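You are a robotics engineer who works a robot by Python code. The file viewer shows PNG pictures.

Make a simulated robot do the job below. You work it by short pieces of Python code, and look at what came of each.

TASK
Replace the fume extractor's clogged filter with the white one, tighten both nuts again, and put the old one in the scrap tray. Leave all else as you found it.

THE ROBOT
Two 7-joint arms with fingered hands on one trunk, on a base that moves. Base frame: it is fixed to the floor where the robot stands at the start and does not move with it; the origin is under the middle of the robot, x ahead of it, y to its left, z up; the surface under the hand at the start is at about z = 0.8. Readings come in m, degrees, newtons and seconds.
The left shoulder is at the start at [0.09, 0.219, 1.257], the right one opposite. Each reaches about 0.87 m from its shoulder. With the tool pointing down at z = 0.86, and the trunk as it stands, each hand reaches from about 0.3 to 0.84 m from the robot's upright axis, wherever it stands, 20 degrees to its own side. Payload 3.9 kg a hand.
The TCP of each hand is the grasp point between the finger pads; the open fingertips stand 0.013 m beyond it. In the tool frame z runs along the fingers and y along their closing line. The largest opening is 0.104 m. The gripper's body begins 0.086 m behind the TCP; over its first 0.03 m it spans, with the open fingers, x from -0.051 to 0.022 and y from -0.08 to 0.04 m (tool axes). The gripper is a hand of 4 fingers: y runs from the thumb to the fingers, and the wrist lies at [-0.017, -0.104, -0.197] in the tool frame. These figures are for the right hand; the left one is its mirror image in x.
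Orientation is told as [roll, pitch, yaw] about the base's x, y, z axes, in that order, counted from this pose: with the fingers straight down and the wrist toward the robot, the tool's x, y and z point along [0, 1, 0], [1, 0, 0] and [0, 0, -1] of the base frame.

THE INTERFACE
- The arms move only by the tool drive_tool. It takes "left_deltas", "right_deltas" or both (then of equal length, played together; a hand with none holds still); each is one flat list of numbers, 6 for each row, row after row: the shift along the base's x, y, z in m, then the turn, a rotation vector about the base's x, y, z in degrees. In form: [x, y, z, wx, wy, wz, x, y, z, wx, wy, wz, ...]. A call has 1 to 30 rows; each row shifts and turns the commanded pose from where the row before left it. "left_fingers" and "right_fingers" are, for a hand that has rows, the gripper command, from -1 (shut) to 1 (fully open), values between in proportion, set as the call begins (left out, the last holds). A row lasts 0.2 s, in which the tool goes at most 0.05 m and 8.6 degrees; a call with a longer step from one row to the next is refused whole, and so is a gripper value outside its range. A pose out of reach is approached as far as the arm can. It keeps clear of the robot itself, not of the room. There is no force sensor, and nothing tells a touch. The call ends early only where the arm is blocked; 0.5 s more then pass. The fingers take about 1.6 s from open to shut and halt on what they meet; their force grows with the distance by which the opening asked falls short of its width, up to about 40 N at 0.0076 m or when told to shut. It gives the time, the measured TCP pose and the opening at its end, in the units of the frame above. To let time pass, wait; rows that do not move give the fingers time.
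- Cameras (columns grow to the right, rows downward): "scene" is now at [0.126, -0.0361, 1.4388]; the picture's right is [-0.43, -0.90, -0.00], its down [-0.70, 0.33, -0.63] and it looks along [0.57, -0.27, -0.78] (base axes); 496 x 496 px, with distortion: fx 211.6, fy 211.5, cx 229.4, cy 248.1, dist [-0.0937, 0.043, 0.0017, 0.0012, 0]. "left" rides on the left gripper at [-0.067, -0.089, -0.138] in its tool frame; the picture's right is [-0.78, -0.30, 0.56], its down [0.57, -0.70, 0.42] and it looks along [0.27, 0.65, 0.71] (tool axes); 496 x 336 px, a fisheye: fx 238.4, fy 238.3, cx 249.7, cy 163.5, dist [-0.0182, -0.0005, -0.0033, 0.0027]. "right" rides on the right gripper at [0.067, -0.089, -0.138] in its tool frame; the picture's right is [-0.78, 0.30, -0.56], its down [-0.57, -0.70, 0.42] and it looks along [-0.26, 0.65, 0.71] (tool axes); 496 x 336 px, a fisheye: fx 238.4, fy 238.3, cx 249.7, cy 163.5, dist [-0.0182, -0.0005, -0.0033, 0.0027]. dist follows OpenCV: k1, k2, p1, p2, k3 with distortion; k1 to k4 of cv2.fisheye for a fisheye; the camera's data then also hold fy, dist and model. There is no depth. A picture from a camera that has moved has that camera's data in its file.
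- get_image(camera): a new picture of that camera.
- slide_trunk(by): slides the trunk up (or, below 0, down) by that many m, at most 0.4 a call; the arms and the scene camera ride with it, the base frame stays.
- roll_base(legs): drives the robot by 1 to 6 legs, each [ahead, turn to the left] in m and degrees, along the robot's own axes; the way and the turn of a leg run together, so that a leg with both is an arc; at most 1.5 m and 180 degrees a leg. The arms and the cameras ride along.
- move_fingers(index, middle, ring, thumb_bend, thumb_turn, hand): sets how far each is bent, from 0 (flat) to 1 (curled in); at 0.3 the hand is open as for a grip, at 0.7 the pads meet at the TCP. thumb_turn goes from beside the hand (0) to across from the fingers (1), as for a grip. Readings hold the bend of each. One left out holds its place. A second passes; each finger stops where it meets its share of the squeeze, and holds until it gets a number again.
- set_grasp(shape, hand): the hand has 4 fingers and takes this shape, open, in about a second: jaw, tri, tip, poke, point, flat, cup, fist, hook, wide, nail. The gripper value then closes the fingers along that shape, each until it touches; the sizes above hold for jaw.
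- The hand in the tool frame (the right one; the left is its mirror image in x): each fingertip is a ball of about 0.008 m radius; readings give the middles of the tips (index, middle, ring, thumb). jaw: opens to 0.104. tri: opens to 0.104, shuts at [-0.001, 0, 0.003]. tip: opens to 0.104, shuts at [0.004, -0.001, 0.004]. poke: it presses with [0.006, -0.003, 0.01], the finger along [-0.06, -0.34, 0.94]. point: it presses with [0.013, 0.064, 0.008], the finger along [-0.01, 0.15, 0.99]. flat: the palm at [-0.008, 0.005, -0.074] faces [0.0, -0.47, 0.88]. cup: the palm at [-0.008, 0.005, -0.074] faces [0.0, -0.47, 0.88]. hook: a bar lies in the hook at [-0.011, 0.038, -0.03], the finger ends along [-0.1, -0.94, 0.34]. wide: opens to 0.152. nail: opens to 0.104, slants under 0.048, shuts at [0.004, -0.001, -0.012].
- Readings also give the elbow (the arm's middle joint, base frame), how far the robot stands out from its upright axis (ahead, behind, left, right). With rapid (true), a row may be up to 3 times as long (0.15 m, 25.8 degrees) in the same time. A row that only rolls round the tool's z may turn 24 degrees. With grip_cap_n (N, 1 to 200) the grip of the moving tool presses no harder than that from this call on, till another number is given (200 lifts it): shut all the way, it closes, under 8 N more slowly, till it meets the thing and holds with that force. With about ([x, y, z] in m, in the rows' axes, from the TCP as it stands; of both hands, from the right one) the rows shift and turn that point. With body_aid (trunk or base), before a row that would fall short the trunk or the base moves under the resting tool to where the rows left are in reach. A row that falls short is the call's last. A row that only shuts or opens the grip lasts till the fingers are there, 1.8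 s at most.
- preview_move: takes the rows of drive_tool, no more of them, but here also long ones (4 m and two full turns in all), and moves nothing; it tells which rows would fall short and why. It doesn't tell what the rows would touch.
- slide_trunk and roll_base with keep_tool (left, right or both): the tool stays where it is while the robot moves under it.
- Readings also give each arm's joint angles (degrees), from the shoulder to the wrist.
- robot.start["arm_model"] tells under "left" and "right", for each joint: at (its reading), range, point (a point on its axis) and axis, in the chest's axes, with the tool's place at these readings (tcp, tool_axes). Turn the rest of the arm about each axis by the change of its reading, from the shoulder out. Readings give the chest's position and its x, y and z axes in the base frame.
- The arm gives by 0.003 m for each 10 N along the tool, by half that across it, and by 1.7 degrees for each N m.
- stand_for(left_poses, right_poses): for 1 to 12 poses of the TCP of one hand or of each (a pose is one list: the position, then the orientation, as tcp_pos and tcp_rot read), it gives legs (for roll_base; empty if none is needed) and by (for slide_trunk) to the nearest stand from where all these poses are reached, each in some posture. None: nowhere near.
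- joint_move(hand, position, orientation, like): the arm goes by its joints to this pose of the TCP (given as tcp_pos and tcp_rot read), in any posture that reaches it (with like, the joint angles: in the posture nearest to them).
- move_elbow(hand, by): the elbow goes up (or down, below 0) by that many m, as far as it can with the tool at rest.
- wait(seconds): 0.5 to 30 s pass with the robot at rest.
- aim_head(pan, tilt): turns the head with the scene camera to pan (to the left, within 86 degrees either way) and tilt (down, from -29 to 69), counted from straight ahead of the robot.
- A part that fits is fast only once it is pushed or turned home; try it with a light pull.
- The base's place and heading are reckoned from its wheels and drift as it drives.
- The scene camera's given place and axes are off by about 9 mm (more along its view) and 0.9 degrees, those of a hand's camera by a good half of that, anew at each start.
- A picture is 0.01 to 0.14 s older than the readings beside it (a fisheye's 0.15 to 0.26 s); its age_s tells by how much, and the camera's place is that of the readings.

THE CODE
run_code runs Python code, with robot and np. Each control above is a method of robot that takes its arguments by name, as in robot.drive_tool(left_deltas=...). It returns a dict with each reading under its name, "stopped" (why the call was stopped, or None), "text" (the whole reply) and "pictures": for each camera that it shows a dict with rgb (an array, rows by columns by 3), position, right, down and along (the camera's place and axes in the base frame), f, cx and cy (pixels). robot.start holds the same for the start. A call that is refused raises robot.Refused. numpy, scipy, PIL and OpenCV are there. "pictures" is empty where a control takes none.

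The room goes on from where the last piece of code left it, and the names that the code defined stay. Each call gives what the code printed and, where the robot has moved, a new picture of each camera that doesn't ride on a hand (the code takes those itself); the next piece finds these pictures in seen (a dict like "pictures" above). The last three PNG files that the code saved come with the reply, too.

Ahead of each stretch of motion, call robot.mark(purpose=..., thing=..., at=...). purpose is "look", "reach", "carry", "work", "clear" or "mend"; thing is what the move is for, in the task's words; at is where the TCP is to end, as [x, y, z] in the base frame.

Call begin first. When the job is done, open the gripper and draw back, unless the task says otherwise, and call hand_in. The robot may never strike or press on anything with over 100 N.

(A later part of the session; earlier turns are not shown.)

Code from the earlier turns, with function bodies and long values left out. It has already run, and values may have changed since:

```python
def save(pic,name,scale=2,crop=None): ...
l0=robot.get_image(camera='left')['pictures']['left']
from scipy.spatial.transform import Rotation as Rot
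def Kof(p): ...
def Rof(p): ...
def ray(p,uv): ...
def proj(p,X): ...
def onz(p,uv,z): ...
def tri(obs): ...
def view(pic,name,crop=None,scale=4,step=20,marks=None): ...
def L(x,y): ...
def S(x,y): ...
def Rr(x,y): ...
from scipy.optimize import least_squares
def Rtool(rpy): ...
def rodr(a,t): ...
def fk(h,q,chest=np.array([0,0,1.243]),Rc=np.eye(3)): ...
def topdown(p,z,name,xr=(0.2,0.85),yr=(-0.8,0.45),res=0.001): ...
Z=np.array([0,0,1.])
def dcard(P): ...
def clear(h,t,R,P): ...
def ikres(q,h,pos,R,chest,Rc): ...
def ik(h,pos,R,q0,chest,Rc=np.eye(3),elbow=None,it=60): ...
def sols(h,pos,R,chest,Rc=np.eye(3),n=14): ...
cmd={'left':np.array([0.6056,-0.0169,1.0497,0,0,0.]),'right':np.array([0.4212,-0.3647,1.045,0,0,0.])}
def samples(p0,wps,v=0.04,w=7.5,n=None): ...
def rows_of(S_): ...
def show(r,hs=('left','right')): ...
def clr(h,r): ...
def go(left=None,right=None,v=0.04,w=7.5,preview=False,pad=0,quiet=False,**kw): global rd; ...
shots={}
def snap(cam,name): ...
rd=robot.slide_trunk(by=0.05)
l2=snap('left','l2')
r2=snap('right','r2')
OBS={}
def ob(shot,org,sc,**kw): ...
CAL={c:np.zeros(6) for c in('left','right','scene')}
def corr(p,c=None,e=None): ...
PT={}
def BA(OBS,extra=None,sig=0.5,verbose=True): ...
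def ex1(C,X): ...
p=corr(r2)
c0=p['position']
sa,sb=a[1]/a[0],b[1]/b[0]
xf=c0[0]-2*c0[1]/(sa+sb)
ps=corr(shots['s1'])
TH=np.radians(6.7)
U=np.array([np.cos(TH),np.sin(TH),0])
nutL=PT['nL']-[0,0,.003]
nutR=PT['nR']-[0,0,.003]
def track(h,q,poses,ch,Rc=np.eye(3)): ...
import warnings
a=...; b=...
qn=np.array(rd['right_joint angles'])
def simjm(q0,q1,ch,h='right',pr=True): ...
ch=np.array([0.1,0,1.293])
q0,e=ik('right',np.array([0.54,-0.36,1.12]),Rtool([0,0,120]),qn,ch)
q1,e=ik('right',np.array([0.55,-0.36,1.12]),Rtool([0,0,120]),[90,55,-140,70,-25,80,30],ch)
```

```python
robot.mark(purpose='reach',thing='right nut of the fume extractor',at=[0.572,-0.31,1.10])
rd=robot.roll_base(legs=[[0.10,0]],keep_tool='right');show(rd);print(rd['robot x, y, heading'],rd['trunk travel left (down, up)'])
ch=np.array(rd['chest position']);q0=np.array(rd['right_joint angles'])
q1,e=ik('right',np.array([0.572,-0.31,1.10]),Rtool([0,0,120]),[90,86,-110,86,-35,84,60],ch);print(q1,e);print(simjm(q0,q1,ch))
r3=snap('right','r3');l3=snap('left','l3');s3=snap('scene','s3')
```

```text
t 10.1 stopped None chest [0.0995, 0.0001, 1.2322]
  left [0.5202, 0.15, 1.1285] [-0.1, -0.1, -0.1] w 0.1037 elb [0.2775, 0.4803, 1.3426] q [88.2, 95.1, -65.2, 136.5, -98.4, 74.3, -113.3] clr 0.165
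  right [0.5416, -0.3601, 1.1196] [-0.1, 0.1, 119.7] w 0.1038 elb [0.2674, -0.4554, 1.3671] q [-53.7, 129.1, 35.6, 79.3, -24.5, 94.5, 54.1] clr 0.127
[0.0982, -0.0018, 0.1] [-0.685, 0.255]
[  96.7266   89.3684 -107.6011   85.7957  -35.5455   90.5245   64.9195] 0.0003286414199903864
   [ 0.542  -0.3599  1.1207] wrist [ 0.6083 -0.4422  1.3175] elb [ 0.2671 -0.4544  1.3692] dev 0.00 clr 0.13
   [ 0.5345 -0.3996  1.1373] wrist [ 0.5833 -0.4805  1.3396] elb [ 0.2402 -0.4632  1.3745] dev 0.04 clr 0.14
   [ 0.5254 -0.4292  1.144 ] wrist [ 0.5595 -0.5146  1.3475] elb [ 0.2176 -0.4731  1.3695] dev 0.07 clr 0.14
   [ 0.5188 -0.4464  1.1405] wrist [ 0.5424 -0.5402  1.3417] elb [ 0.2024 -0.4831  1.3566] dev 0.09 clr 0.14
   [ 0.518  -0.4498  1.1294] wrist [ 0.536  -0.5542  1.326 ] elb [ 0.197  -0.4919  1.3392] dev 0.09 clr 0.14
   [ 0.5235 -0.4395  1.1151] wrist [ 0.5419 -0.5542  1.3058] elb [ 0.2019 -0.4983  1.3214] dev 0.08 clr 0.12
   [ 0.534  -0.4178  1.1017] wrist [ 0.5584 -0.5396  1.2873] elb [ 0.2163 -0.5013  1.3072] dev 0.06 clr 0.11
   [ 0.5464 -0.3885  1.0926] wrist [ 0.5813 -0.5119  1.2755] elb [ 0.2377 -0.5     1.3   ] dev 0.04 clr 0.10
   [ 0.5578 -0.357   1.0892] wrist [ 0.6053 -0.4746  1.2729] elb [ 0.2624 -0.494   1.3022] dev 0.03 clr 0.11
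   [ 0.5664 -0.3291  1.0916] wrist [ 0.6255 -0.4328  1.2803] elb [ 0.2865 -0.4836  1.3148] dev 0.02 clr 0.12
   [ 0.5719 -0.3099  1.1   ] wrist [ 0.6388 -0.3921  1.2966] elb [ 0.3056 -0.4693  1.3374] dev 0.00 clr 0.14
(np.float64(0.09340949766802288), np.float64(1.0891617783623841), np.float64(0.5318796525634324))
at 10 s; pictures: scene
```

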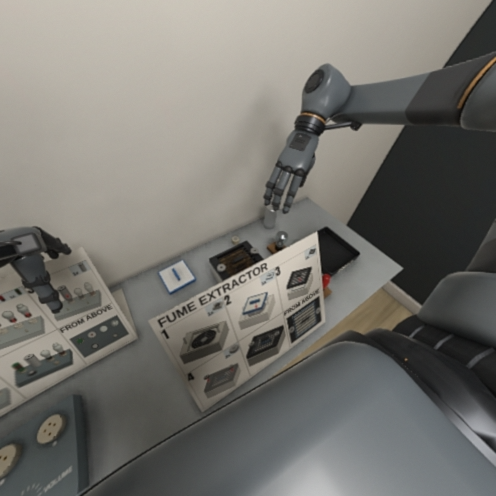

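```python
rd=robot.slide_trunk(by=0.06);show(rd)
ch=np.array(rd['chest position']);q0=np.array(rd['right_joint angles'])
tgt=[0.572,-0.31,1.09,0,0,120]
q1,e=ik('right',np.array(tgt[:3]),Rtool(tgt[3:]),[98,84,-118,86,-32,80,58],ch);print(q1,e);dv=simjm(q0,q1,ch,pr=False);print(dv)
if dv[0]<0.13 and dv[1]>1.07:
    rd=robot.joint_move(hand='right',position=tgt[:3],orientation=tgt[3:],like=[float(x) for x in q1]);show(rd);print(rd['text'])
    cmd['right']=np.array(tgt,float)
    r4=snap('right','r4');l4=snap('left','l4');s4=snap('scene','s4');view(r4,'r.png',scale=3)
```

```text
t 11.4 stopped None chest [0.099, -0.0001, 1.2935]
  left [0.5193, 0.1488, 1.1879] [-0.1, 0.0, -0.1] w 0.1037 elb [0.2788, 0.4761, 1.403] q [87.7, 95.0, -64.8, 136.6, -98.5, 74.3, -113.3] clr 0.210
  right [0.5418, -0.3603, 1.18] [0.0, 0.1, 119.7] w 0.1038 elb [0.2697, -0.4538, 1.4275] q [-54.3, 128.9, 36.4, 79.4, -24.9, 94.4, 54.3] clr 0.178
[  97.1962   85.8769 -119.2409   86.386   -32.7344   81.2203   57.8539] 1.4172728596407056e-05
(np.float64(0.10103010204503655), np.float64(1.0857192710195085), np.float64(0.5319221923892103))
t 16.4 stopped None chest [0.1001, -0.0002, 1.2933]
  left [0.5193, 0.1492, 1.1894] [-0.1, -0.1, -0.1] w 0.1037 elb [0.2768, 0.4804, 1.4038] q [87.7, 95.0, -64.9, 136.6, -98.6, 74.3, -113.2] clr 0.210
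  right [0.5727, -0.3104, 1.0894] [0.3, -0.1, 119.7] w 0.1038 elb [0.3201, -0.4689, 1.382] q [92.0, 86.6, -112.1, 86.2, -35.1, 82.5, 59.9] clr 0.131
time_s: 16.4
left_tcp_pos: [0.5193, 0.1492, 1.1894]
left_tcp_rot: [-0.1, -0.1, -0.1]
left_gripper_width: 0.1037
left_shape: jaw
left_bend: [0.3, 0.3, 0.3, 0.3, 0.98]
left_fingertips: [[-0.0117, 0.0588, 0.003], [0.0111, 0.0602, 0.0044], [0.035, 0.0603, 0.0], [-0.0005, -0.0605, 0.0014]]
left_joint angles: [87.7, 95.0, -64.9, 136.6, -98.6, 74.3, -113.2]
left_elbow: [0.2768, 0.4804, 1.4038]
right_tcp_pos: [0.5727, -0.3104, 1.0894]
right_tcp_rot: [0.3, -0.1, 119.7]
right_gripper_width: 0.1038
right_shape: jaw
right_bend: [0.3, 0.3, 0.3, 0.3, 0.98]
right_fingertips: [[0.0115, 0.0595, 0.0024], [-0.011, 0.0601, 0.0051], [-0.0351, 0.0597, 0.0001], [0.0001, -0.0596, 0.0004]]
right_joint angles: [92.0, 86.6, -112.1, 86.2, -35.1, 82.5, 59.9]
right_elbow: [0.3201, -0.4689, 1.382]
trunk travel left (down, up): [-0.745, 0.195]
robot x, y, heading: [0.0983, -0.0018, 0.1]
stands out: [0.588, 0.235, 0.55, 0.54]
chest position: [0.1001, -0.0002, 1.2933]
chest axes: [[1.0, -0.0001, 0.0], [0.0001, 1.0, 0.0003], [0.0, -0.0003, 1.0]]
head pan, tilt: [-25.4, 51.1]
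at 16 s; pictures: scene, r.png
```

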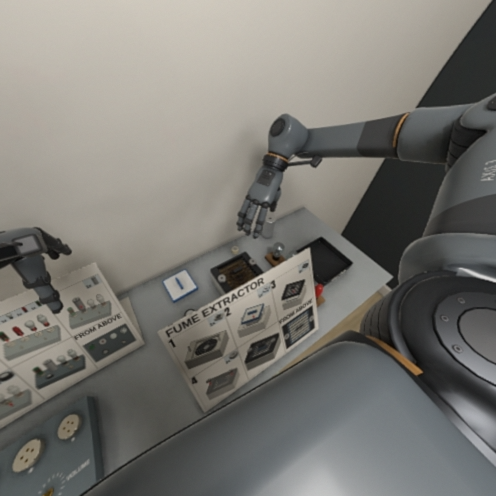

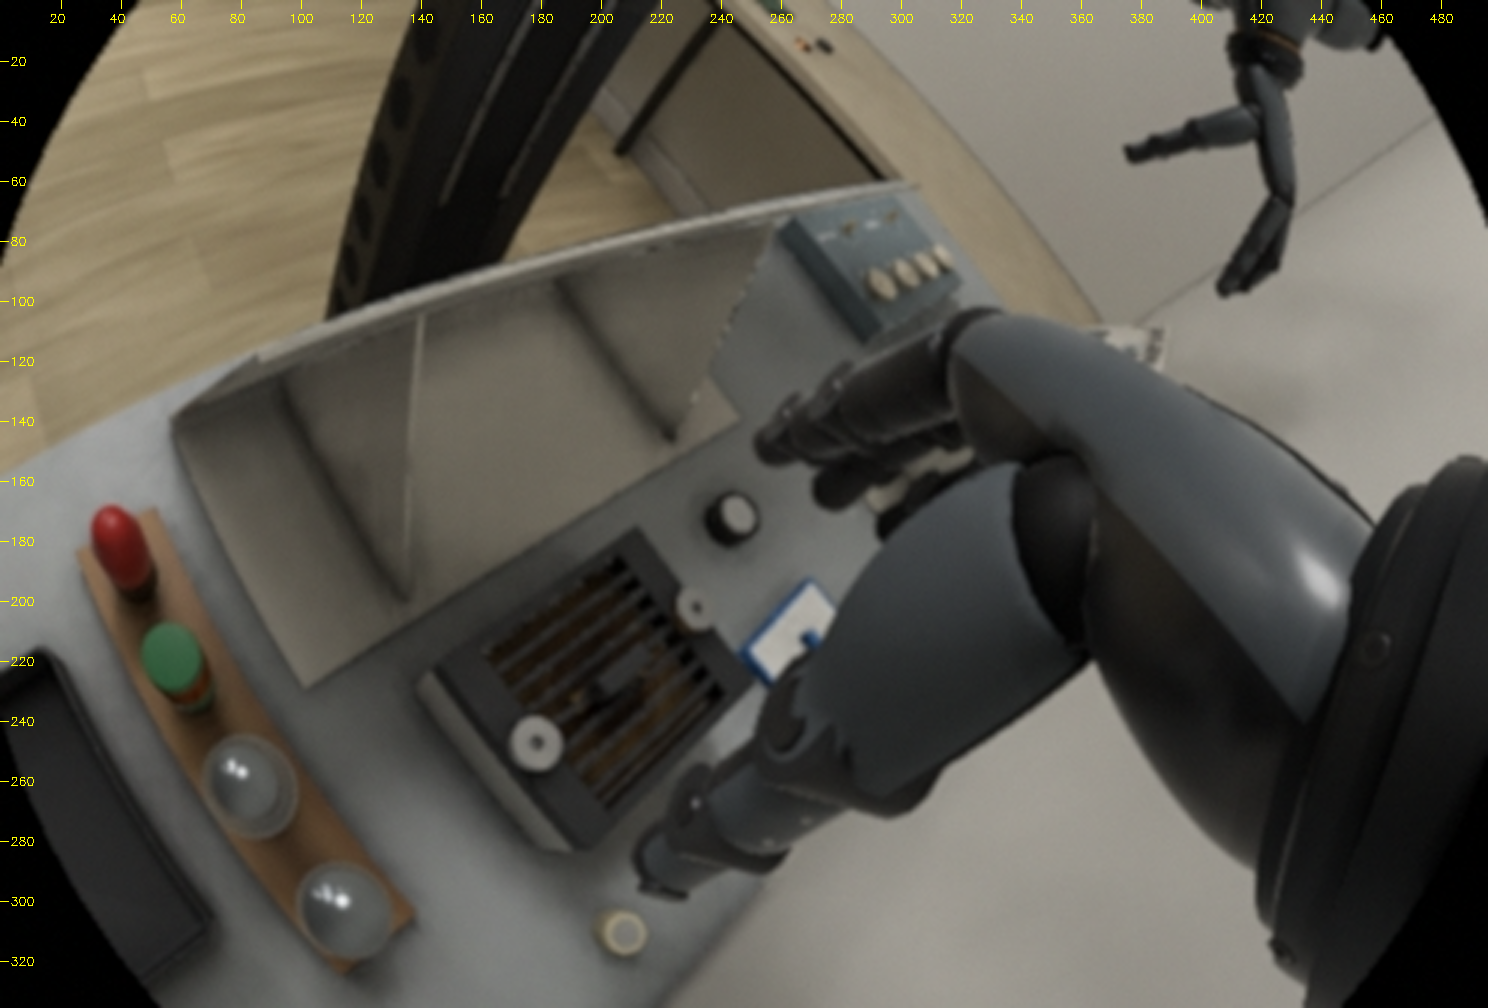

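```python
rd=robot.set_grasp(shape='tri',hand='right');print(rd['right_bend'],rd['right_fingertips'])
go(right=[[0.578,-0.302,0.965,0,0,97]],right_fingers=0.0);print(rd['right_bend'],rd['right_fingertips'])
r5=snap('right','r5');s5=snap('scene','s5');view(r5,'r.png',scale=3);view(r4,'a.png',(130,160,280,325),8,10)
```

```text
[0.3, 0.3, 0.93, 0.3, 0.98] [[0.0115, 0.0595, 0.0024], [-0.011, 0.0601, 0.0051], [-0.0299, -0.007, -0.051], [0.0001, -0.0596, 0.0004]]
t 19.0 stopped None chest [0.0984, -0.0011, 1.2921]
  right [0.5775, -0.3028, 0.9656] [-0.2, 0.0, 97.0] w 0.0506 elb [0.3227, -0.4718, 1.3479] q [79.4, 83.9, -116.2, 88.6, -26.7, 55.9, 64.5] clr 0.053
[0.51, 0.5, 0.95, 0.51, 1.0] [[0.0101, 0.0327, 0.0035], [-0.0106, 0.0344, 0.0033], [-0.0305, -0.0066, -0.0536], [0.0002, -0.0344, 0.0033]]
at 19 s; pictures: scene, r.png, a.png
```

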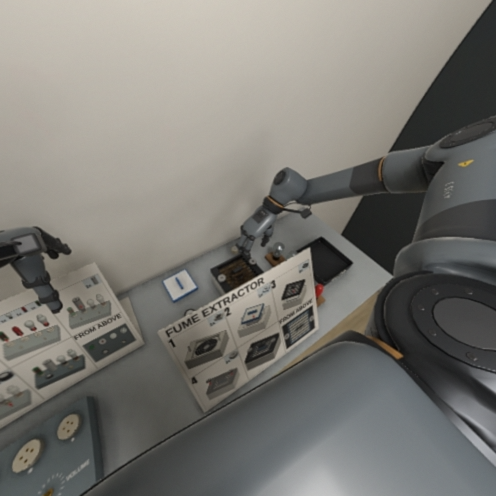

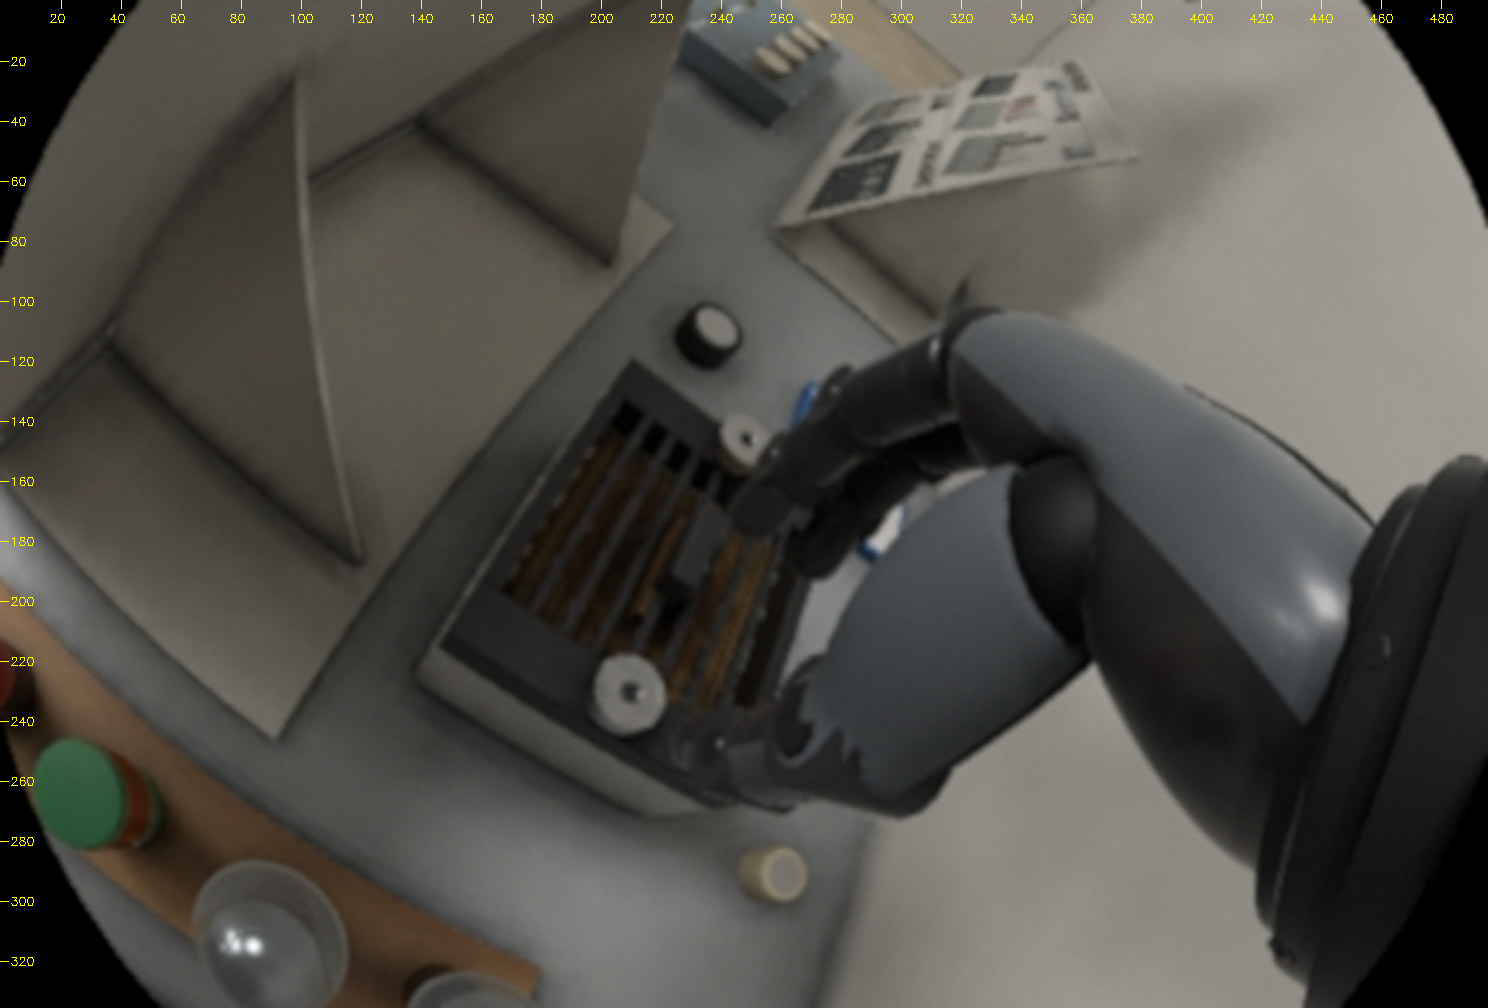

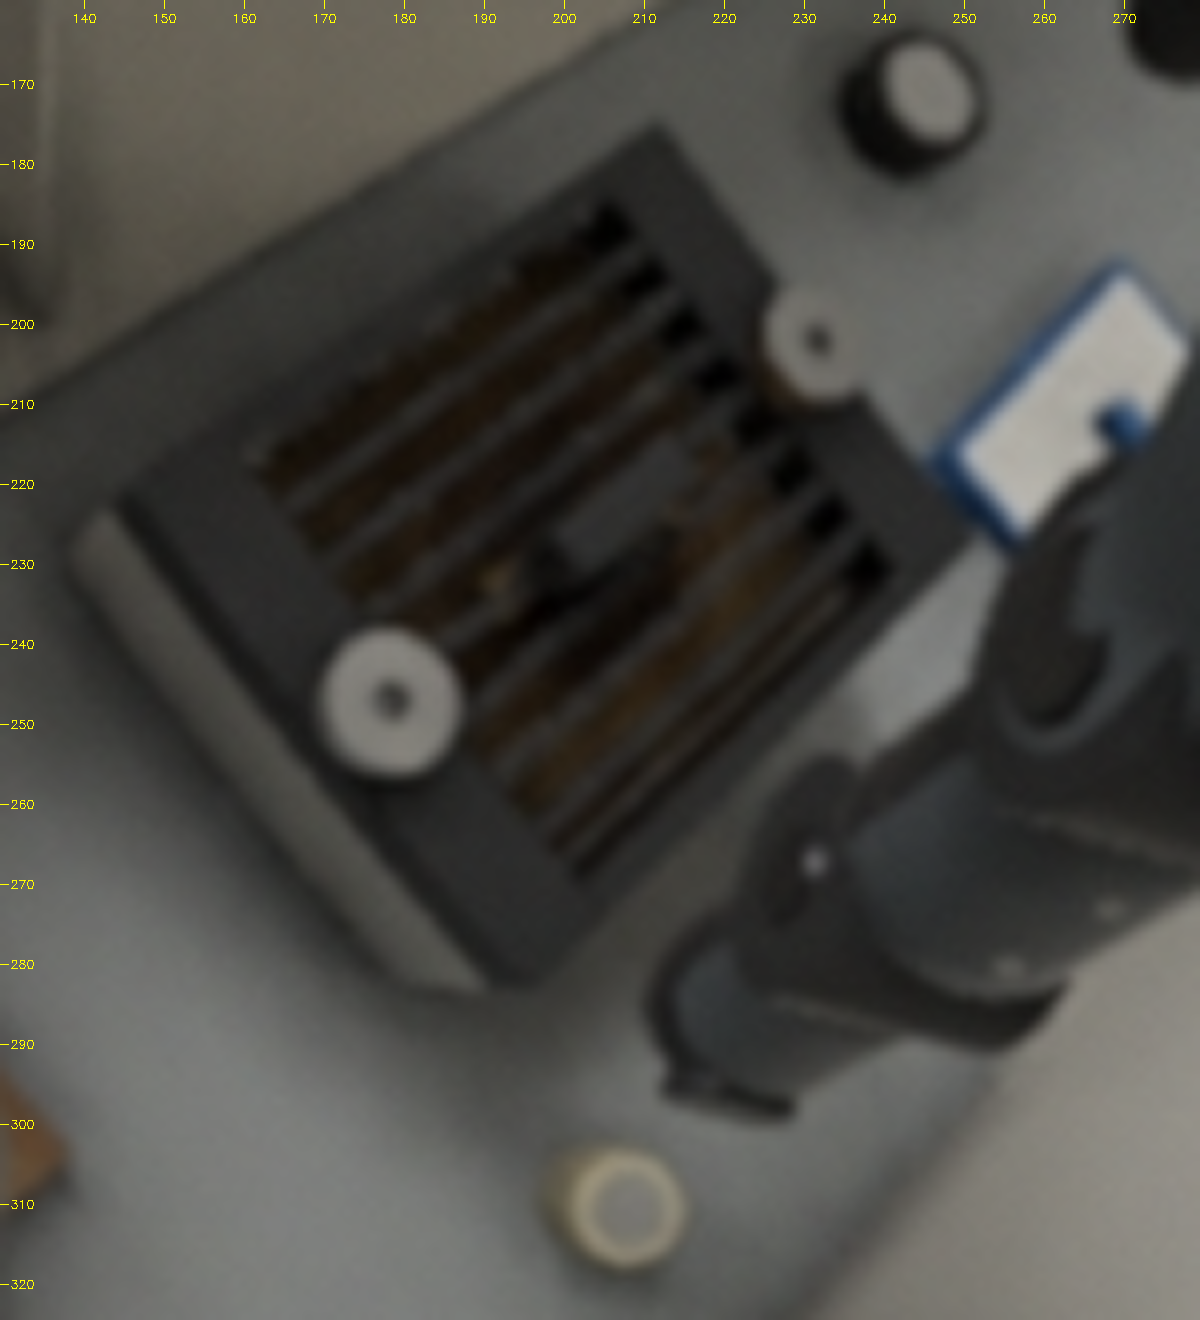

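```python
def gam(p,g=0.6,k=290):
    q=dict(p);q['rgb']=np.clip((p['rgb']/255.)**g*k,0,255).astype(np.uint8);return q
view(gam(r5),'a.png',(130,95,290,305),6,10)
view(gam(r5),'b.png',(185,160,255,255),12,10)
view(gam(r3),'c.png',(150,160,290,320),8,10)
```

```text
at 19 s; pictures: a.png, b.png, c.png
```

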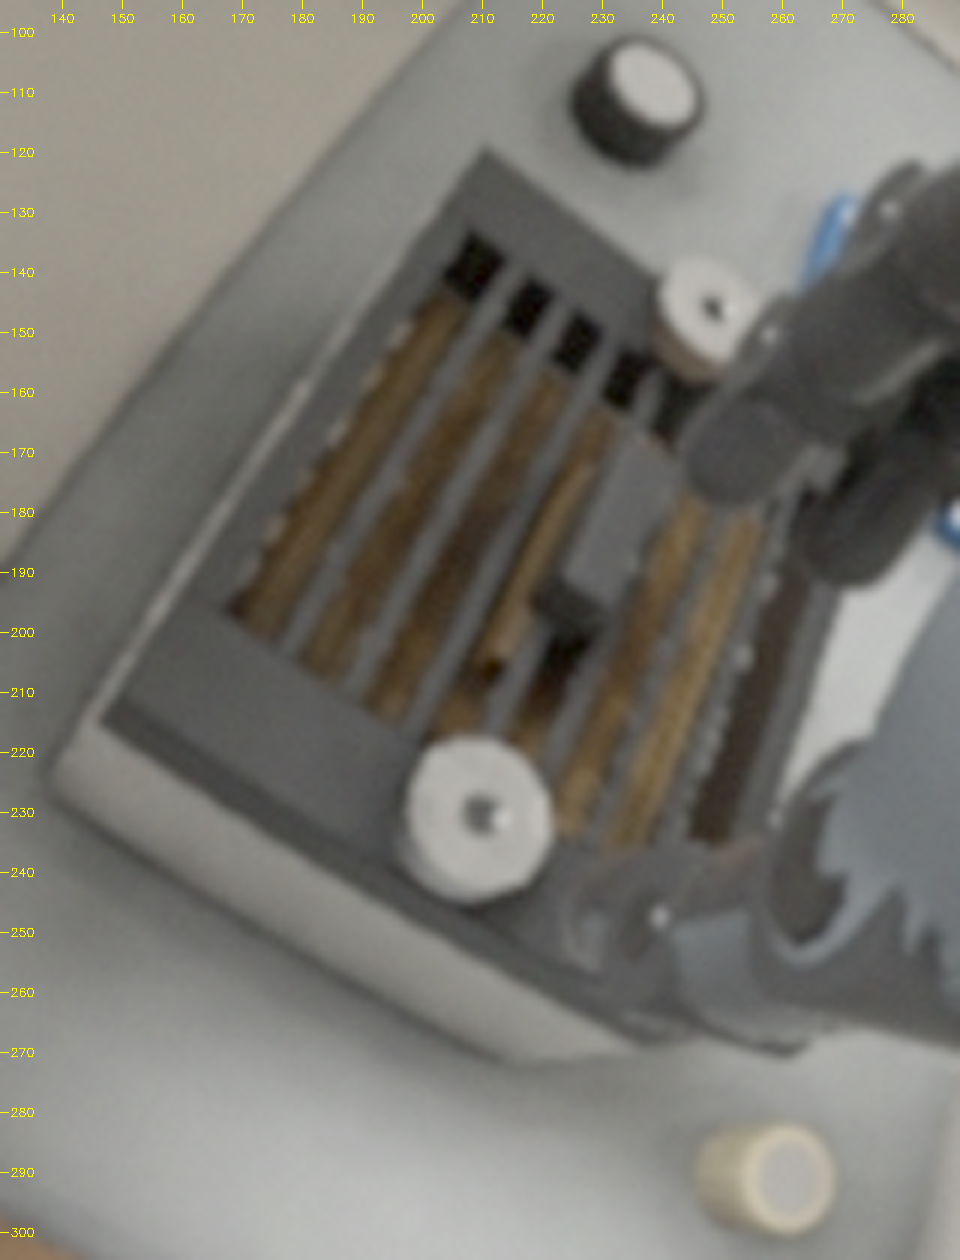

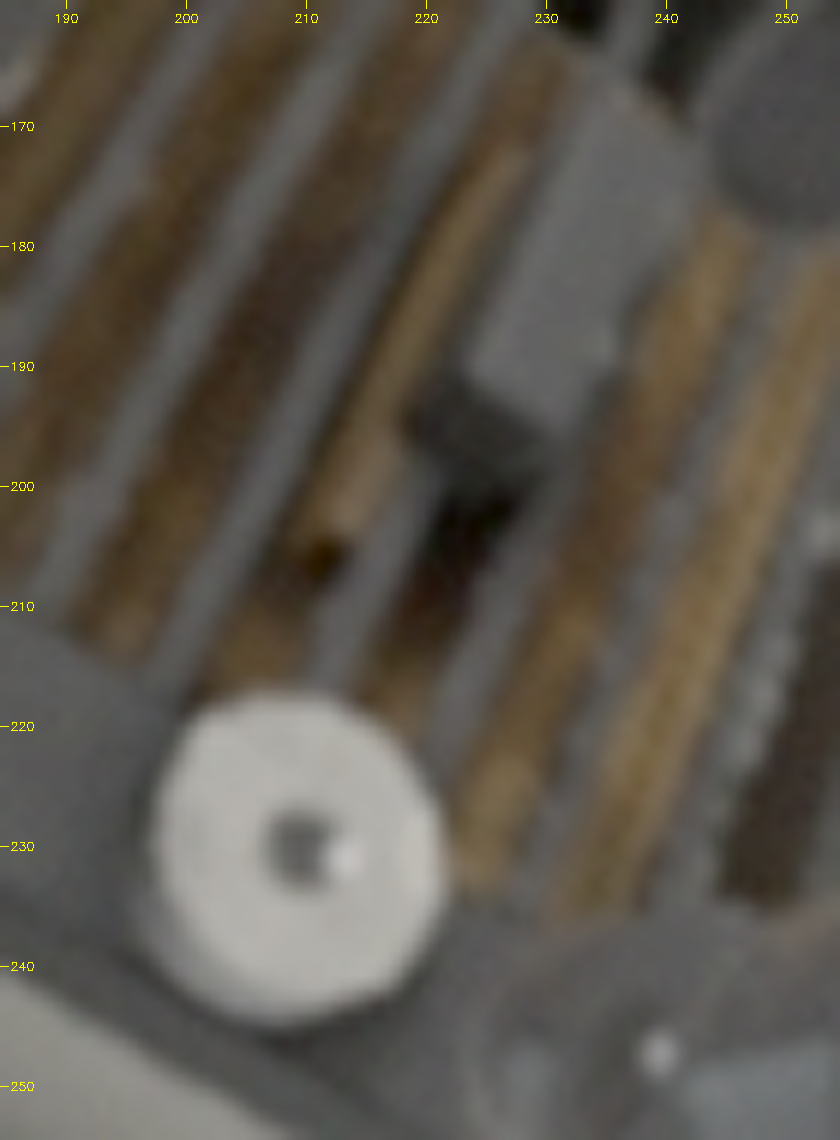

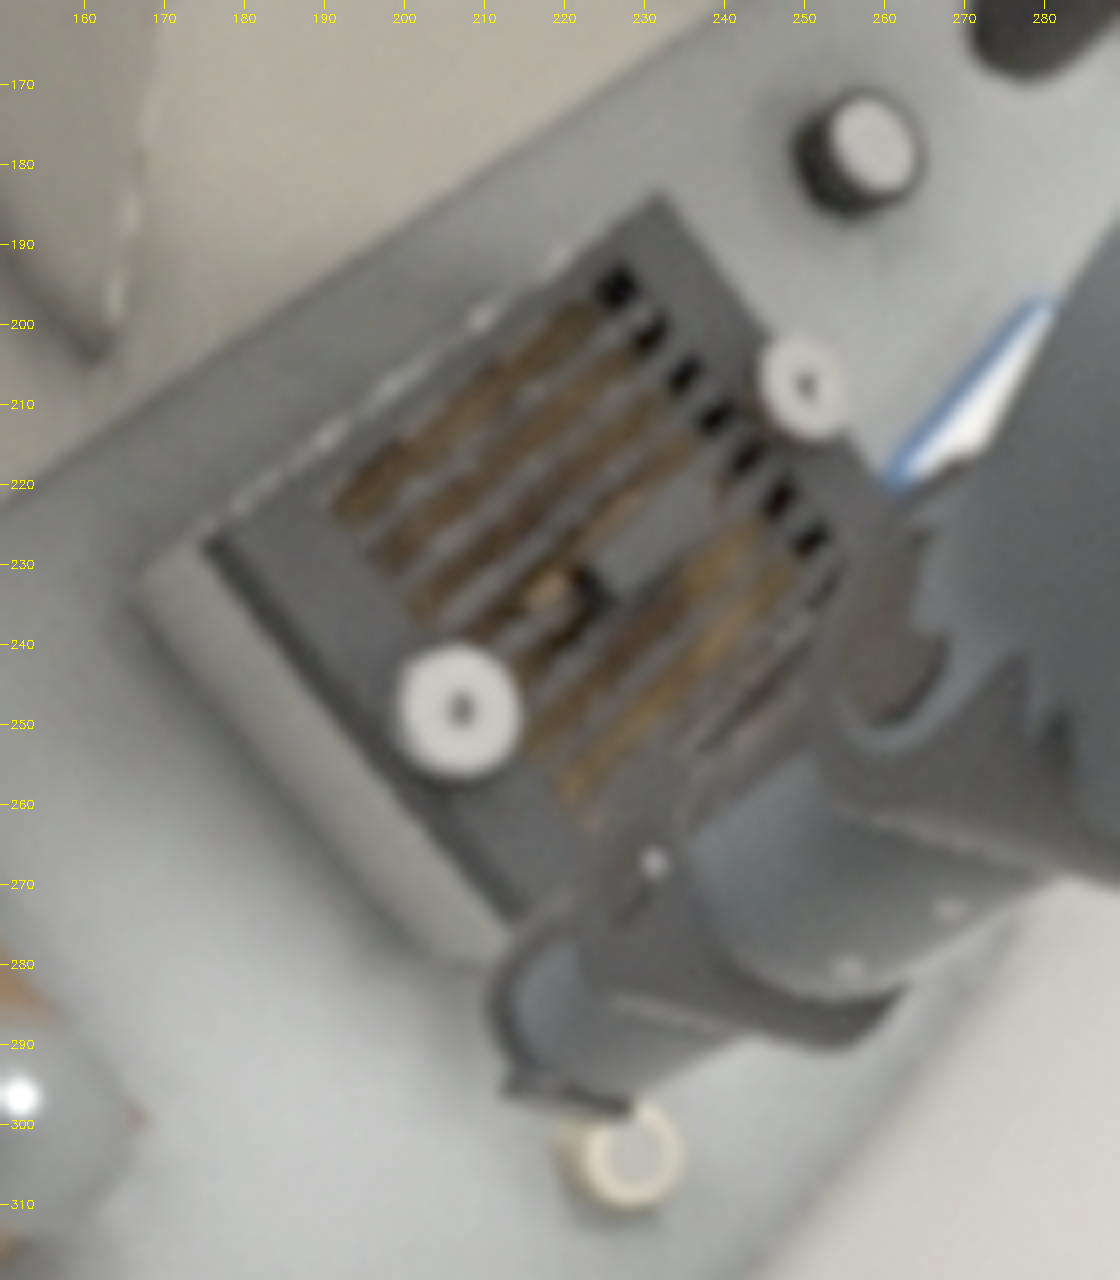

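```python
ob('r4',(130,160),8,nL=(815,339),nR=(391,699),cNL=(659,121),cFL=(984,528),fNL=(1122,277),fNR=(958,455),k2=(928,93),k1=(628,1208))
ob('r3',(150,160),8,nL=(804,384),nR=(460,708),cNL=(659,190),k2=(872,147),k1=(632,1155))
ob('r5',(130,95),6,nL=(711,307),cNL=(486,146),k2=(652,82),k1=(788,1178),cNR=(124,697))
ob('r5',(185,160),12,nR=(302,848),h1=(468,379),h2=(562,433))
ob('r4',(130,160),8,cNR=(133,490),h1=(551,530),h2=(588,572))
ob('r3',(150,160),8,cNR=(220,532),h1=(590,560),h2=(624,596))
ob('r5',(0,0),3,BR2=(773,229),TR2=(1139,158),plL=(676,224),plR=(277,740))
ob('r4',(0,0),3,plL=(741,418),plR=(306,689),TL=(918,185),TR=(258,356))
ob('r2',(0,0),3,plR=(390,690));ob('l2',(320,10),6,plL=(404,1178))
PRE={'l0','l1','l2','r0','r1','r2','s0','s1','s2'};ODO=np.zeros(3)
def corr(p,c=None,e=None,odo=None):
    c=CAL[p['cam']] if c is None else c
    if e is not None: c=c+e
    R=Rof(p);q=dict(p);q['position']=p['position']+R@c[:3]
    R=R@Rot.from_rotvec(c[3:]).as_matrix()
    if p['rd']['time_s']<7:
        o=ODO if odo is None else odo;Rz=rodr(Z,o[2]);R=Rz@R;q['position']=Rz@q['position']+[o[0],o[1],0]
    q['right'],q['down'],q['along']=R.T
    return q
def BA(OBS,extra=None,sig=0.5,verbose=True):
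    global ODO
    names=sorted({k for s,k in OBS if sum(1 for s2,k2 in OBS if k2==k)>1});sh=sorted({s for s,k in OBS if k in names});cams=['left','right','scene']
    X0=[PT[k] if k in PT else tri([(corr(shots[s]),uv) for (s,k2),uv in OBS.items() if k2==k])[0] for k in names]
    x0=np.r_[np.concatenate([CAL[c] for c in cams]),ODO,np.zeros(6*len(sh)),np.ravel(X0)]
    by={s:[k for (s2,k) in OBS if s2==s and k in names] for s in sh}
    def un(x): return dict(zip(cams,x[:18].reshape(3,6))),x[18:21],dict(zip(sh,x[21:21+6*len(sh)].reshape(-1,6))),dict(zip(names,x[21+6*len(sh):].reshape(-1,3)))
    def res(x,rep=False):
        C,O,E,X=un(x);o=[O/[0.002,0.002,0.003]]
        for s in sh:
            p=corr(shots[s],C[shots[s]['cam']],E[s],O);d=proj(p,np.array([X[k] for k in by[s]]))-np.array([OBS[s,k] for k in by[s]])
            if rep: print(s,{k:tuple(np.round(a,1).tolist()) for k,a in zip(by[s],d) if np.abs(a).max()>0.8},'rms %.2f'%np.sqrt((d**2).mean()),end='; ')
            o.append(d.ravel()/sig);o.append(E[s]/np.r_[[0.0005]*3,[0.002]*3])
        for c in cams: o.append(C[c]/(np.r_[[0.006]*3,[0.011]*3] if c=='scene' else np.r_[[0.0035]*3,[0.007]*3]))
        if extra: o.append(np.ravel(extra(C,X)))
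        return np.concatenate(o)
    r=least_squares(res,x0,loss='soft_l1',x_scale=0.001,max_nfev=40)
    C,ODO,E,X=un(r.x);CAL.update(C);PT.update(X)
    if verbose:
        res(r.x,True);print('\nodo',ODO)
        for c in cams: print(c,C[c][:3]*1000,np.degrees(C[c][3:]))
        for k in names: print(k,X[k],end='; ')
BA(OBS,ex1)
def tips(r,h):
    return np.array(r[h+'_tcp_pos'])+np.array(r[h+'_fingertips'])@Rtool(r[h+'_tcp_rot']).T
def circ(c,r,n=24): 
    a=np.linspace(0,2*np.pi,n,endpoint=False);return np.array(c)+r*np.c_[np.cos(a),np.sin(a),0*a]
def ball(p,c,r,n=16):
    d=c-p['position'];d/=np.linalg.norm(d);a=np.cross(d,Z);a/=np.linalg.norm(a);b=np.cross(d,a);t=np.linspace(0,2*np.pi,n,endpoint=False)
    return proj(p,c+r*(np.outer(np.cos(t),a)+np.outer(np.sin(t),b)))
p=corr(r5);T=tips(r5['rd'],'right')
mk=np.r_[proj(p,circ(PT['nR'],0.012)),ball(p,T[0],.008),ball(p,T[1],.008),ball(p,T[3],.008)]
view(gam(r5),'a.png',(185,140,300,275),9,10,mk)
```

```text
l0 {} rms 0.16; l1 {} rms 0.17; l2 {} rms 0.20; r0 {'k1': (0.9, 0.6), 'BR': (-0.0, -1.5), 'fFL': (-0.9, 0.1), 'fFR': (-0.2, 0.9)} rms 0.68; r2 {'BR': (-1.5, -0.3), 'plR': (-0.0, 1.1)} rms 0.50; r3 {} rms 0.12; r4 {'cFL': (-1.3, 0.8)} rms 0.34; r5 {'BR2': (-0.8, -0.1)} rms 0.26; s0 {} rms 0.23; 
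odo [-0.0003  0.0005 -0.0034]
left [ 1.7352  6.1463 -2.2516] [-0.2178 -0.2974  0.2084]
right [ 0.6433 -1.329   0.2171] [-0.3939  0.3707 -0.0161]
scene [ 2.6179  0.6085 -1.7055] [ 0.6859  0.2827 -0.1817]
BL [0.2563 0.0142 0.8051]; BR [ 0.2992 -0.4013  0.8052]; BR2 [0.4986 0.1206 0.8037]; TL [0.4057 0.0317 1.0646]; TR [ 0.4497 -0.3843  1.0648]; TR2 [0.6471 0.138  1.0623]; cFL [ 0.6211 -0.1596  0.8789]; cFR [ 0.6382 -0.3071  0.8789]; cNL [ 0.5033 -0.1733  0.8787]; cNR [ 0.5215 -0.3192  0.8728]; cyl [ 0.7353 -0.4753  0.8982]; fFL [0.6895 0.0062 0.8102]; fFR [ 0.7034 -0.0828  0.8101]; fNL [ 0.5989 -0.0071  0.81  ]; fNR [ 0.6131 -0.0975  0.8101]; h1 [ 0.5683 -0.2567  0.8938]; h2 [ 0.579  -0.2535  0.8919]; k1 [ 0.7095 -0.301   0.8191]; k2 [ 0.5217 -0.0432  0.819 ]; nL [ 0.5635 -0.1779  0.8924]; nR [ 0.5785 -0.3025  0.8922]; plL [0.4466 0.0359 0.802 ]; plR [ 0.4919 -0.3815  0.8023]; tF [ 0.6747 -0.0414  0.8234]; tN [ 0.6273 -0.0498  0.8242]; tray [ 0.433  -0.6707  0.845 ];
at 19 s; pictures: a.png
```

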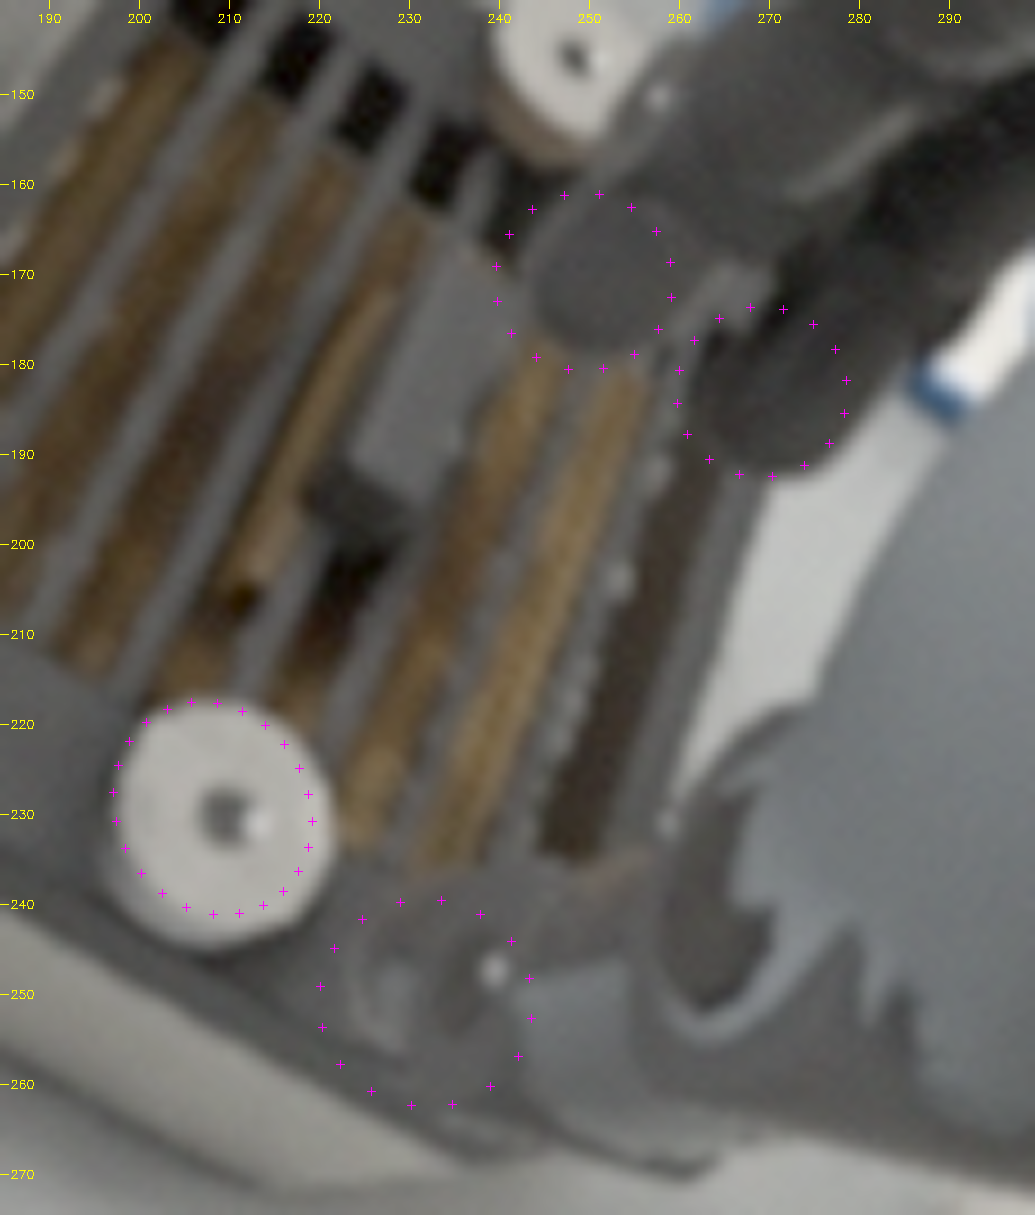

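```python
OFF=np.array([-0.0007,0.001,0])  # nut axis in the tool frame
def at_nut(c,z,psi,off=None):
    o=Rtool([0,0,psi])@(OFF if off is None else off);return [c[0]-o[0],c[1]-o[1],z,0,0,psi]
NR=PT['nR'].copy();NL=PT['nL'].copy()
robot.mark(purpose='reach',thing='right nut',at=at_nut(NR,0.892,90)[:3])
go(right=[at_nut(NR,0.915,90)],right_fingers=-0.2,v=0.025);print(rd['right_fingertips'])
r6=snap('right','r6');p=corr(r6);T=tips(rd,'right')
mk=np.r_[proj(p,circ(PT['nR'],0.013)),proj(p,circ(PT['nR']-[0,0,.013],0.013,12)),ball(p,T[0],.008),ball(p,T[1],.008),ball(p,T[3],.008)]
view(gam(r6),'a.png',(180,110,300,260),8,10,mk);view(gam(r6),'b.png',(120,50,310,320),5,10)
go(right=[at_nut(NR,0.892,90)]+[at_nut(NR,0.892,a) for a in range(100,290,10)],preview=True);
```

```text
t 20.6 stopped None chest [0.0992, 0.0001, 1.2904]
  right [0.5782, -0.3037, 0.9137] [0.1, -0.1, 90.1] w 0.0398 elb [0.3297, -0.4727, 1.325] q [75.0, 80.8, -118.8, 87.4, -20.2, 47.6, 62.3] clr 0.037
[[0.0087, 0.0289, 0.0048], [-0.0118, 0.0272, 0.0047], [-0.0305, -0.0066, -0.0536], [-0.0004, -0.03, 0.0033]]
28 every row is in reach
right fingertips at the last pose, as now bent (base frame): [[0.593, -0.328, 0.888], [0.573, -0.331, 0.888], [0.549, -0.3, 0.946], [0.574, -0.272, 0.889]]
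at 21 s; pictures: scene, a.png, b.png
```

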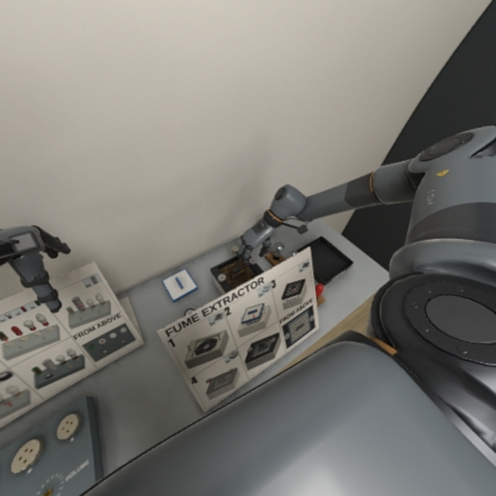

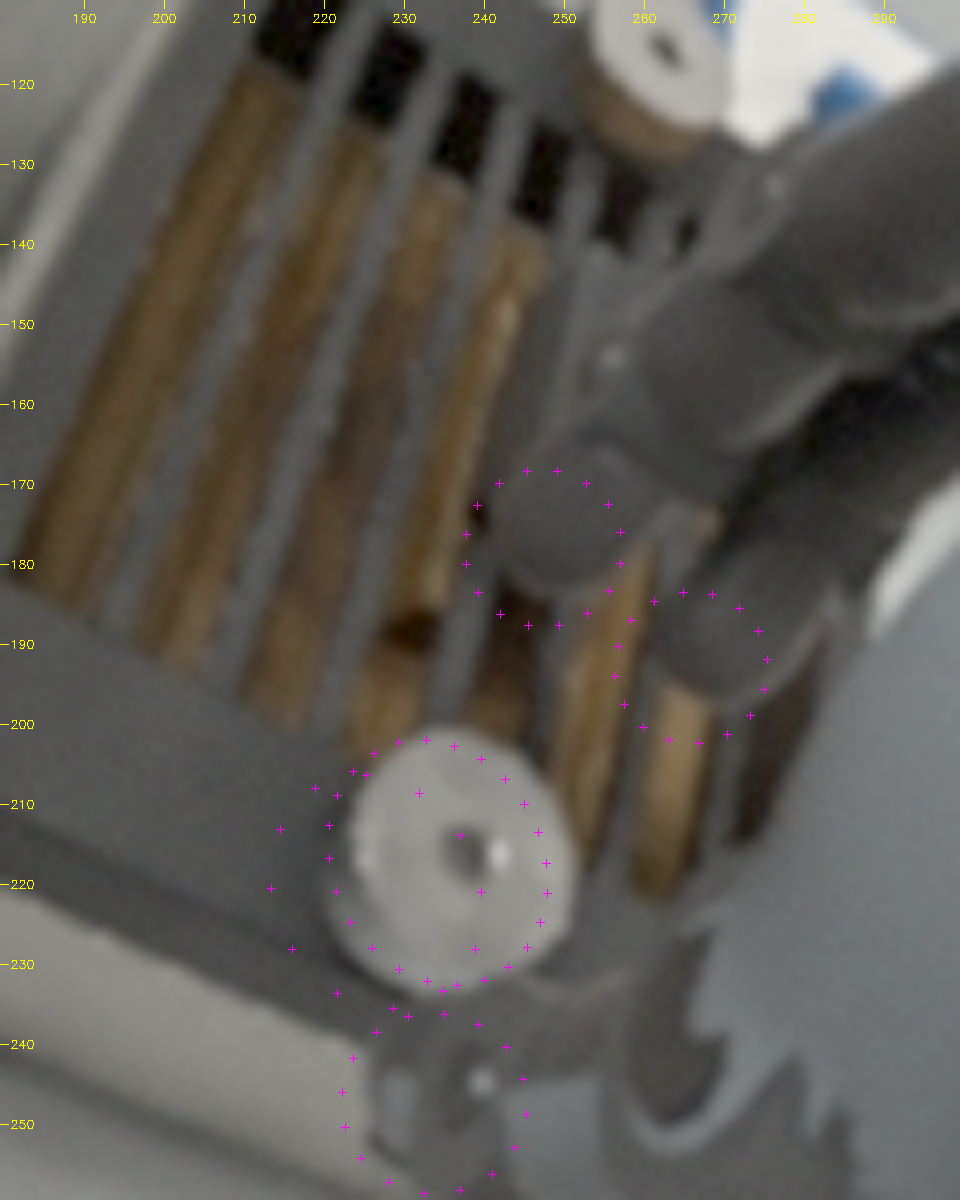

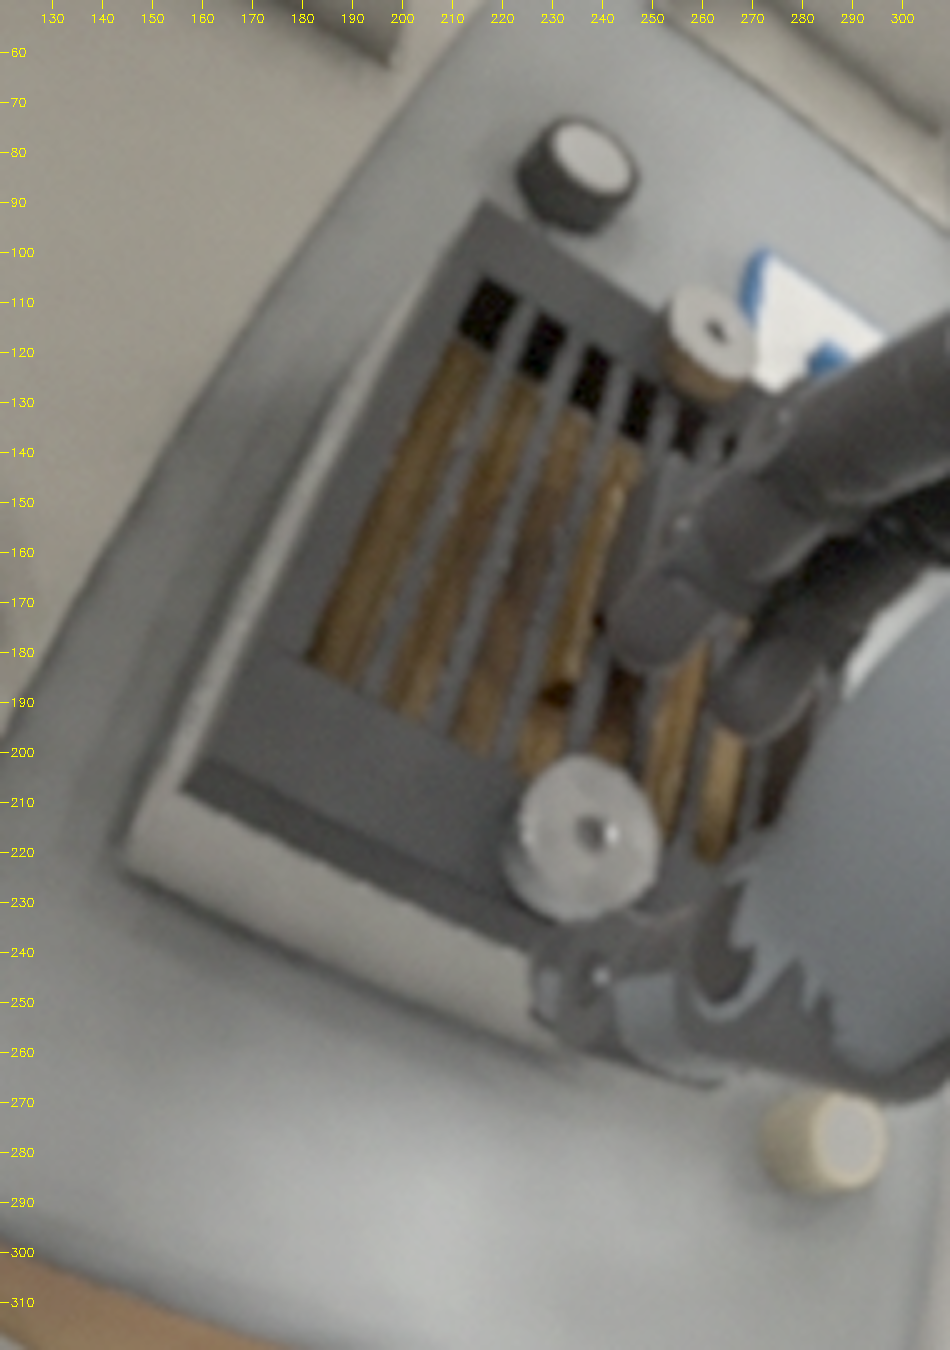

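```python
r6b=snap('right','r6b');print(np.abs(r6b['rgb'].astype(int)-r6['rgb']).mean(),r6b['position']-r6['position'])
ob('r6',(180,110),8,nR=(463,853),nL=(660,44))
ob('r6',(120,50),5,cNL=(485,198),k2=(588,157),k1=(850,1139),cNRb=(179,790),fNL=(770,252))
ob('r5',(130,95),6,cNRb=(100,722));ob('r4',(130,160),8,cNRb=(112,502));ob('r3',(150,160),8,cNRb=(202,546));ob('r2',(150,160),8,cNRb=(172,514))
for s_ in('r3','r4','r5'): OBS.pop((s_,'cNR'))
PT.pop('cNR');OBS.pop(('r4','cFL'))
BA(OBS,ex1)
p=corr(r6b)
mk=np.r_[proj(p,circ(PT['nR'],0.013)),proj(p,circ(PT['nL'],0.013)),ball(p,T[0],.008),ball(p,T[1],.008),ball(p,T[3],.008)]
view(gam(r6b),'a.png',(180,100,300,260),8,10,mk)
```

```text
4.3887668810803895 [0. 0. 0.]
l0 {} rms 0.17; l1 {} rms 0.18; l2 {'fNL': (0.1, -0.8)} rms 0.21; r0 {'k1': (0.9, 0.6), 'BR': (-0.0, -1.1), 'fFL': (-1.0, -0.2)} rms 0.58; r2 {'BR': (-1.9, -0.3), 'plR': (-0.0, 1.0)} rms 0.53; r3 {} rms 0.19; r4 {} rms 0.22; r5 {'BR2': (-1.0, -0.1)} rms 0.31; r6 {} rms 0.37; s0 {} rms 0.23; 
odo [ 0.0002  0.0004 -0.0024]
left [ 2.1382  5.2592 -3.7392] [-0.1514 -0.3081  0.2524]
right [ 0.4162 -1.9779  0.6254] [-0.4027  0.468  -0.0849]
scene [ 3.1779  0.2505 -1.0116] [ 0.7525  0.2884 -0.1435]
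BL [0.2572 0.0133 0.807 ]; BR [ 0.3008 -0.401   0.8071]; BR2 [0.4988 0.1194 0.8064]; TL [0.406  0.0307 1.0659]; TR [ 0.4505 -0.3839  1.0661]; TR2 [0.6462 0.1367 1.0646]; cFL [ 0.6213 -0.1603  0.8807]; cFR [ 0.6383 -0.3073  0.8808]; cNL [ 0.5038 -0.1735  0.8807]; cNRb [ 0.5212 -0.3206  0.8629]; cyl [ 0.7344 -0.4741  0.9009]; fFL [0.6888 0.0051 0.8135]; fFR [ 0.7027 -0.0834  0.8136]; fNL [ 0.5986 -0.008   0.8136]; fNR [ 0.6128 -0.098   0.8135]; h1 [ 0.5682 -0.2562  0.8955]; h2 [ 0.5789 -0.2529  0.8936]; k1 [ 0.7086 -0.3004  0.8226]; k2 [ 0.5218 -0.0438  0.8216]; nL [ 0.5633 -0.1781  0.8949]; nR [ 0.5784 -0.3022  0.8948]; plL [0.4471 0.0352 0.8047]; plR [ 0.4926 -0.3801  0.8042]; tF [ 0.6743 -0.0422  0.8261]; tN [ 0.6272 -0.0505  0.8268]; tray [ 0.4363 -0.6745  0.8421];
at 21 s; pictures: a.png
```

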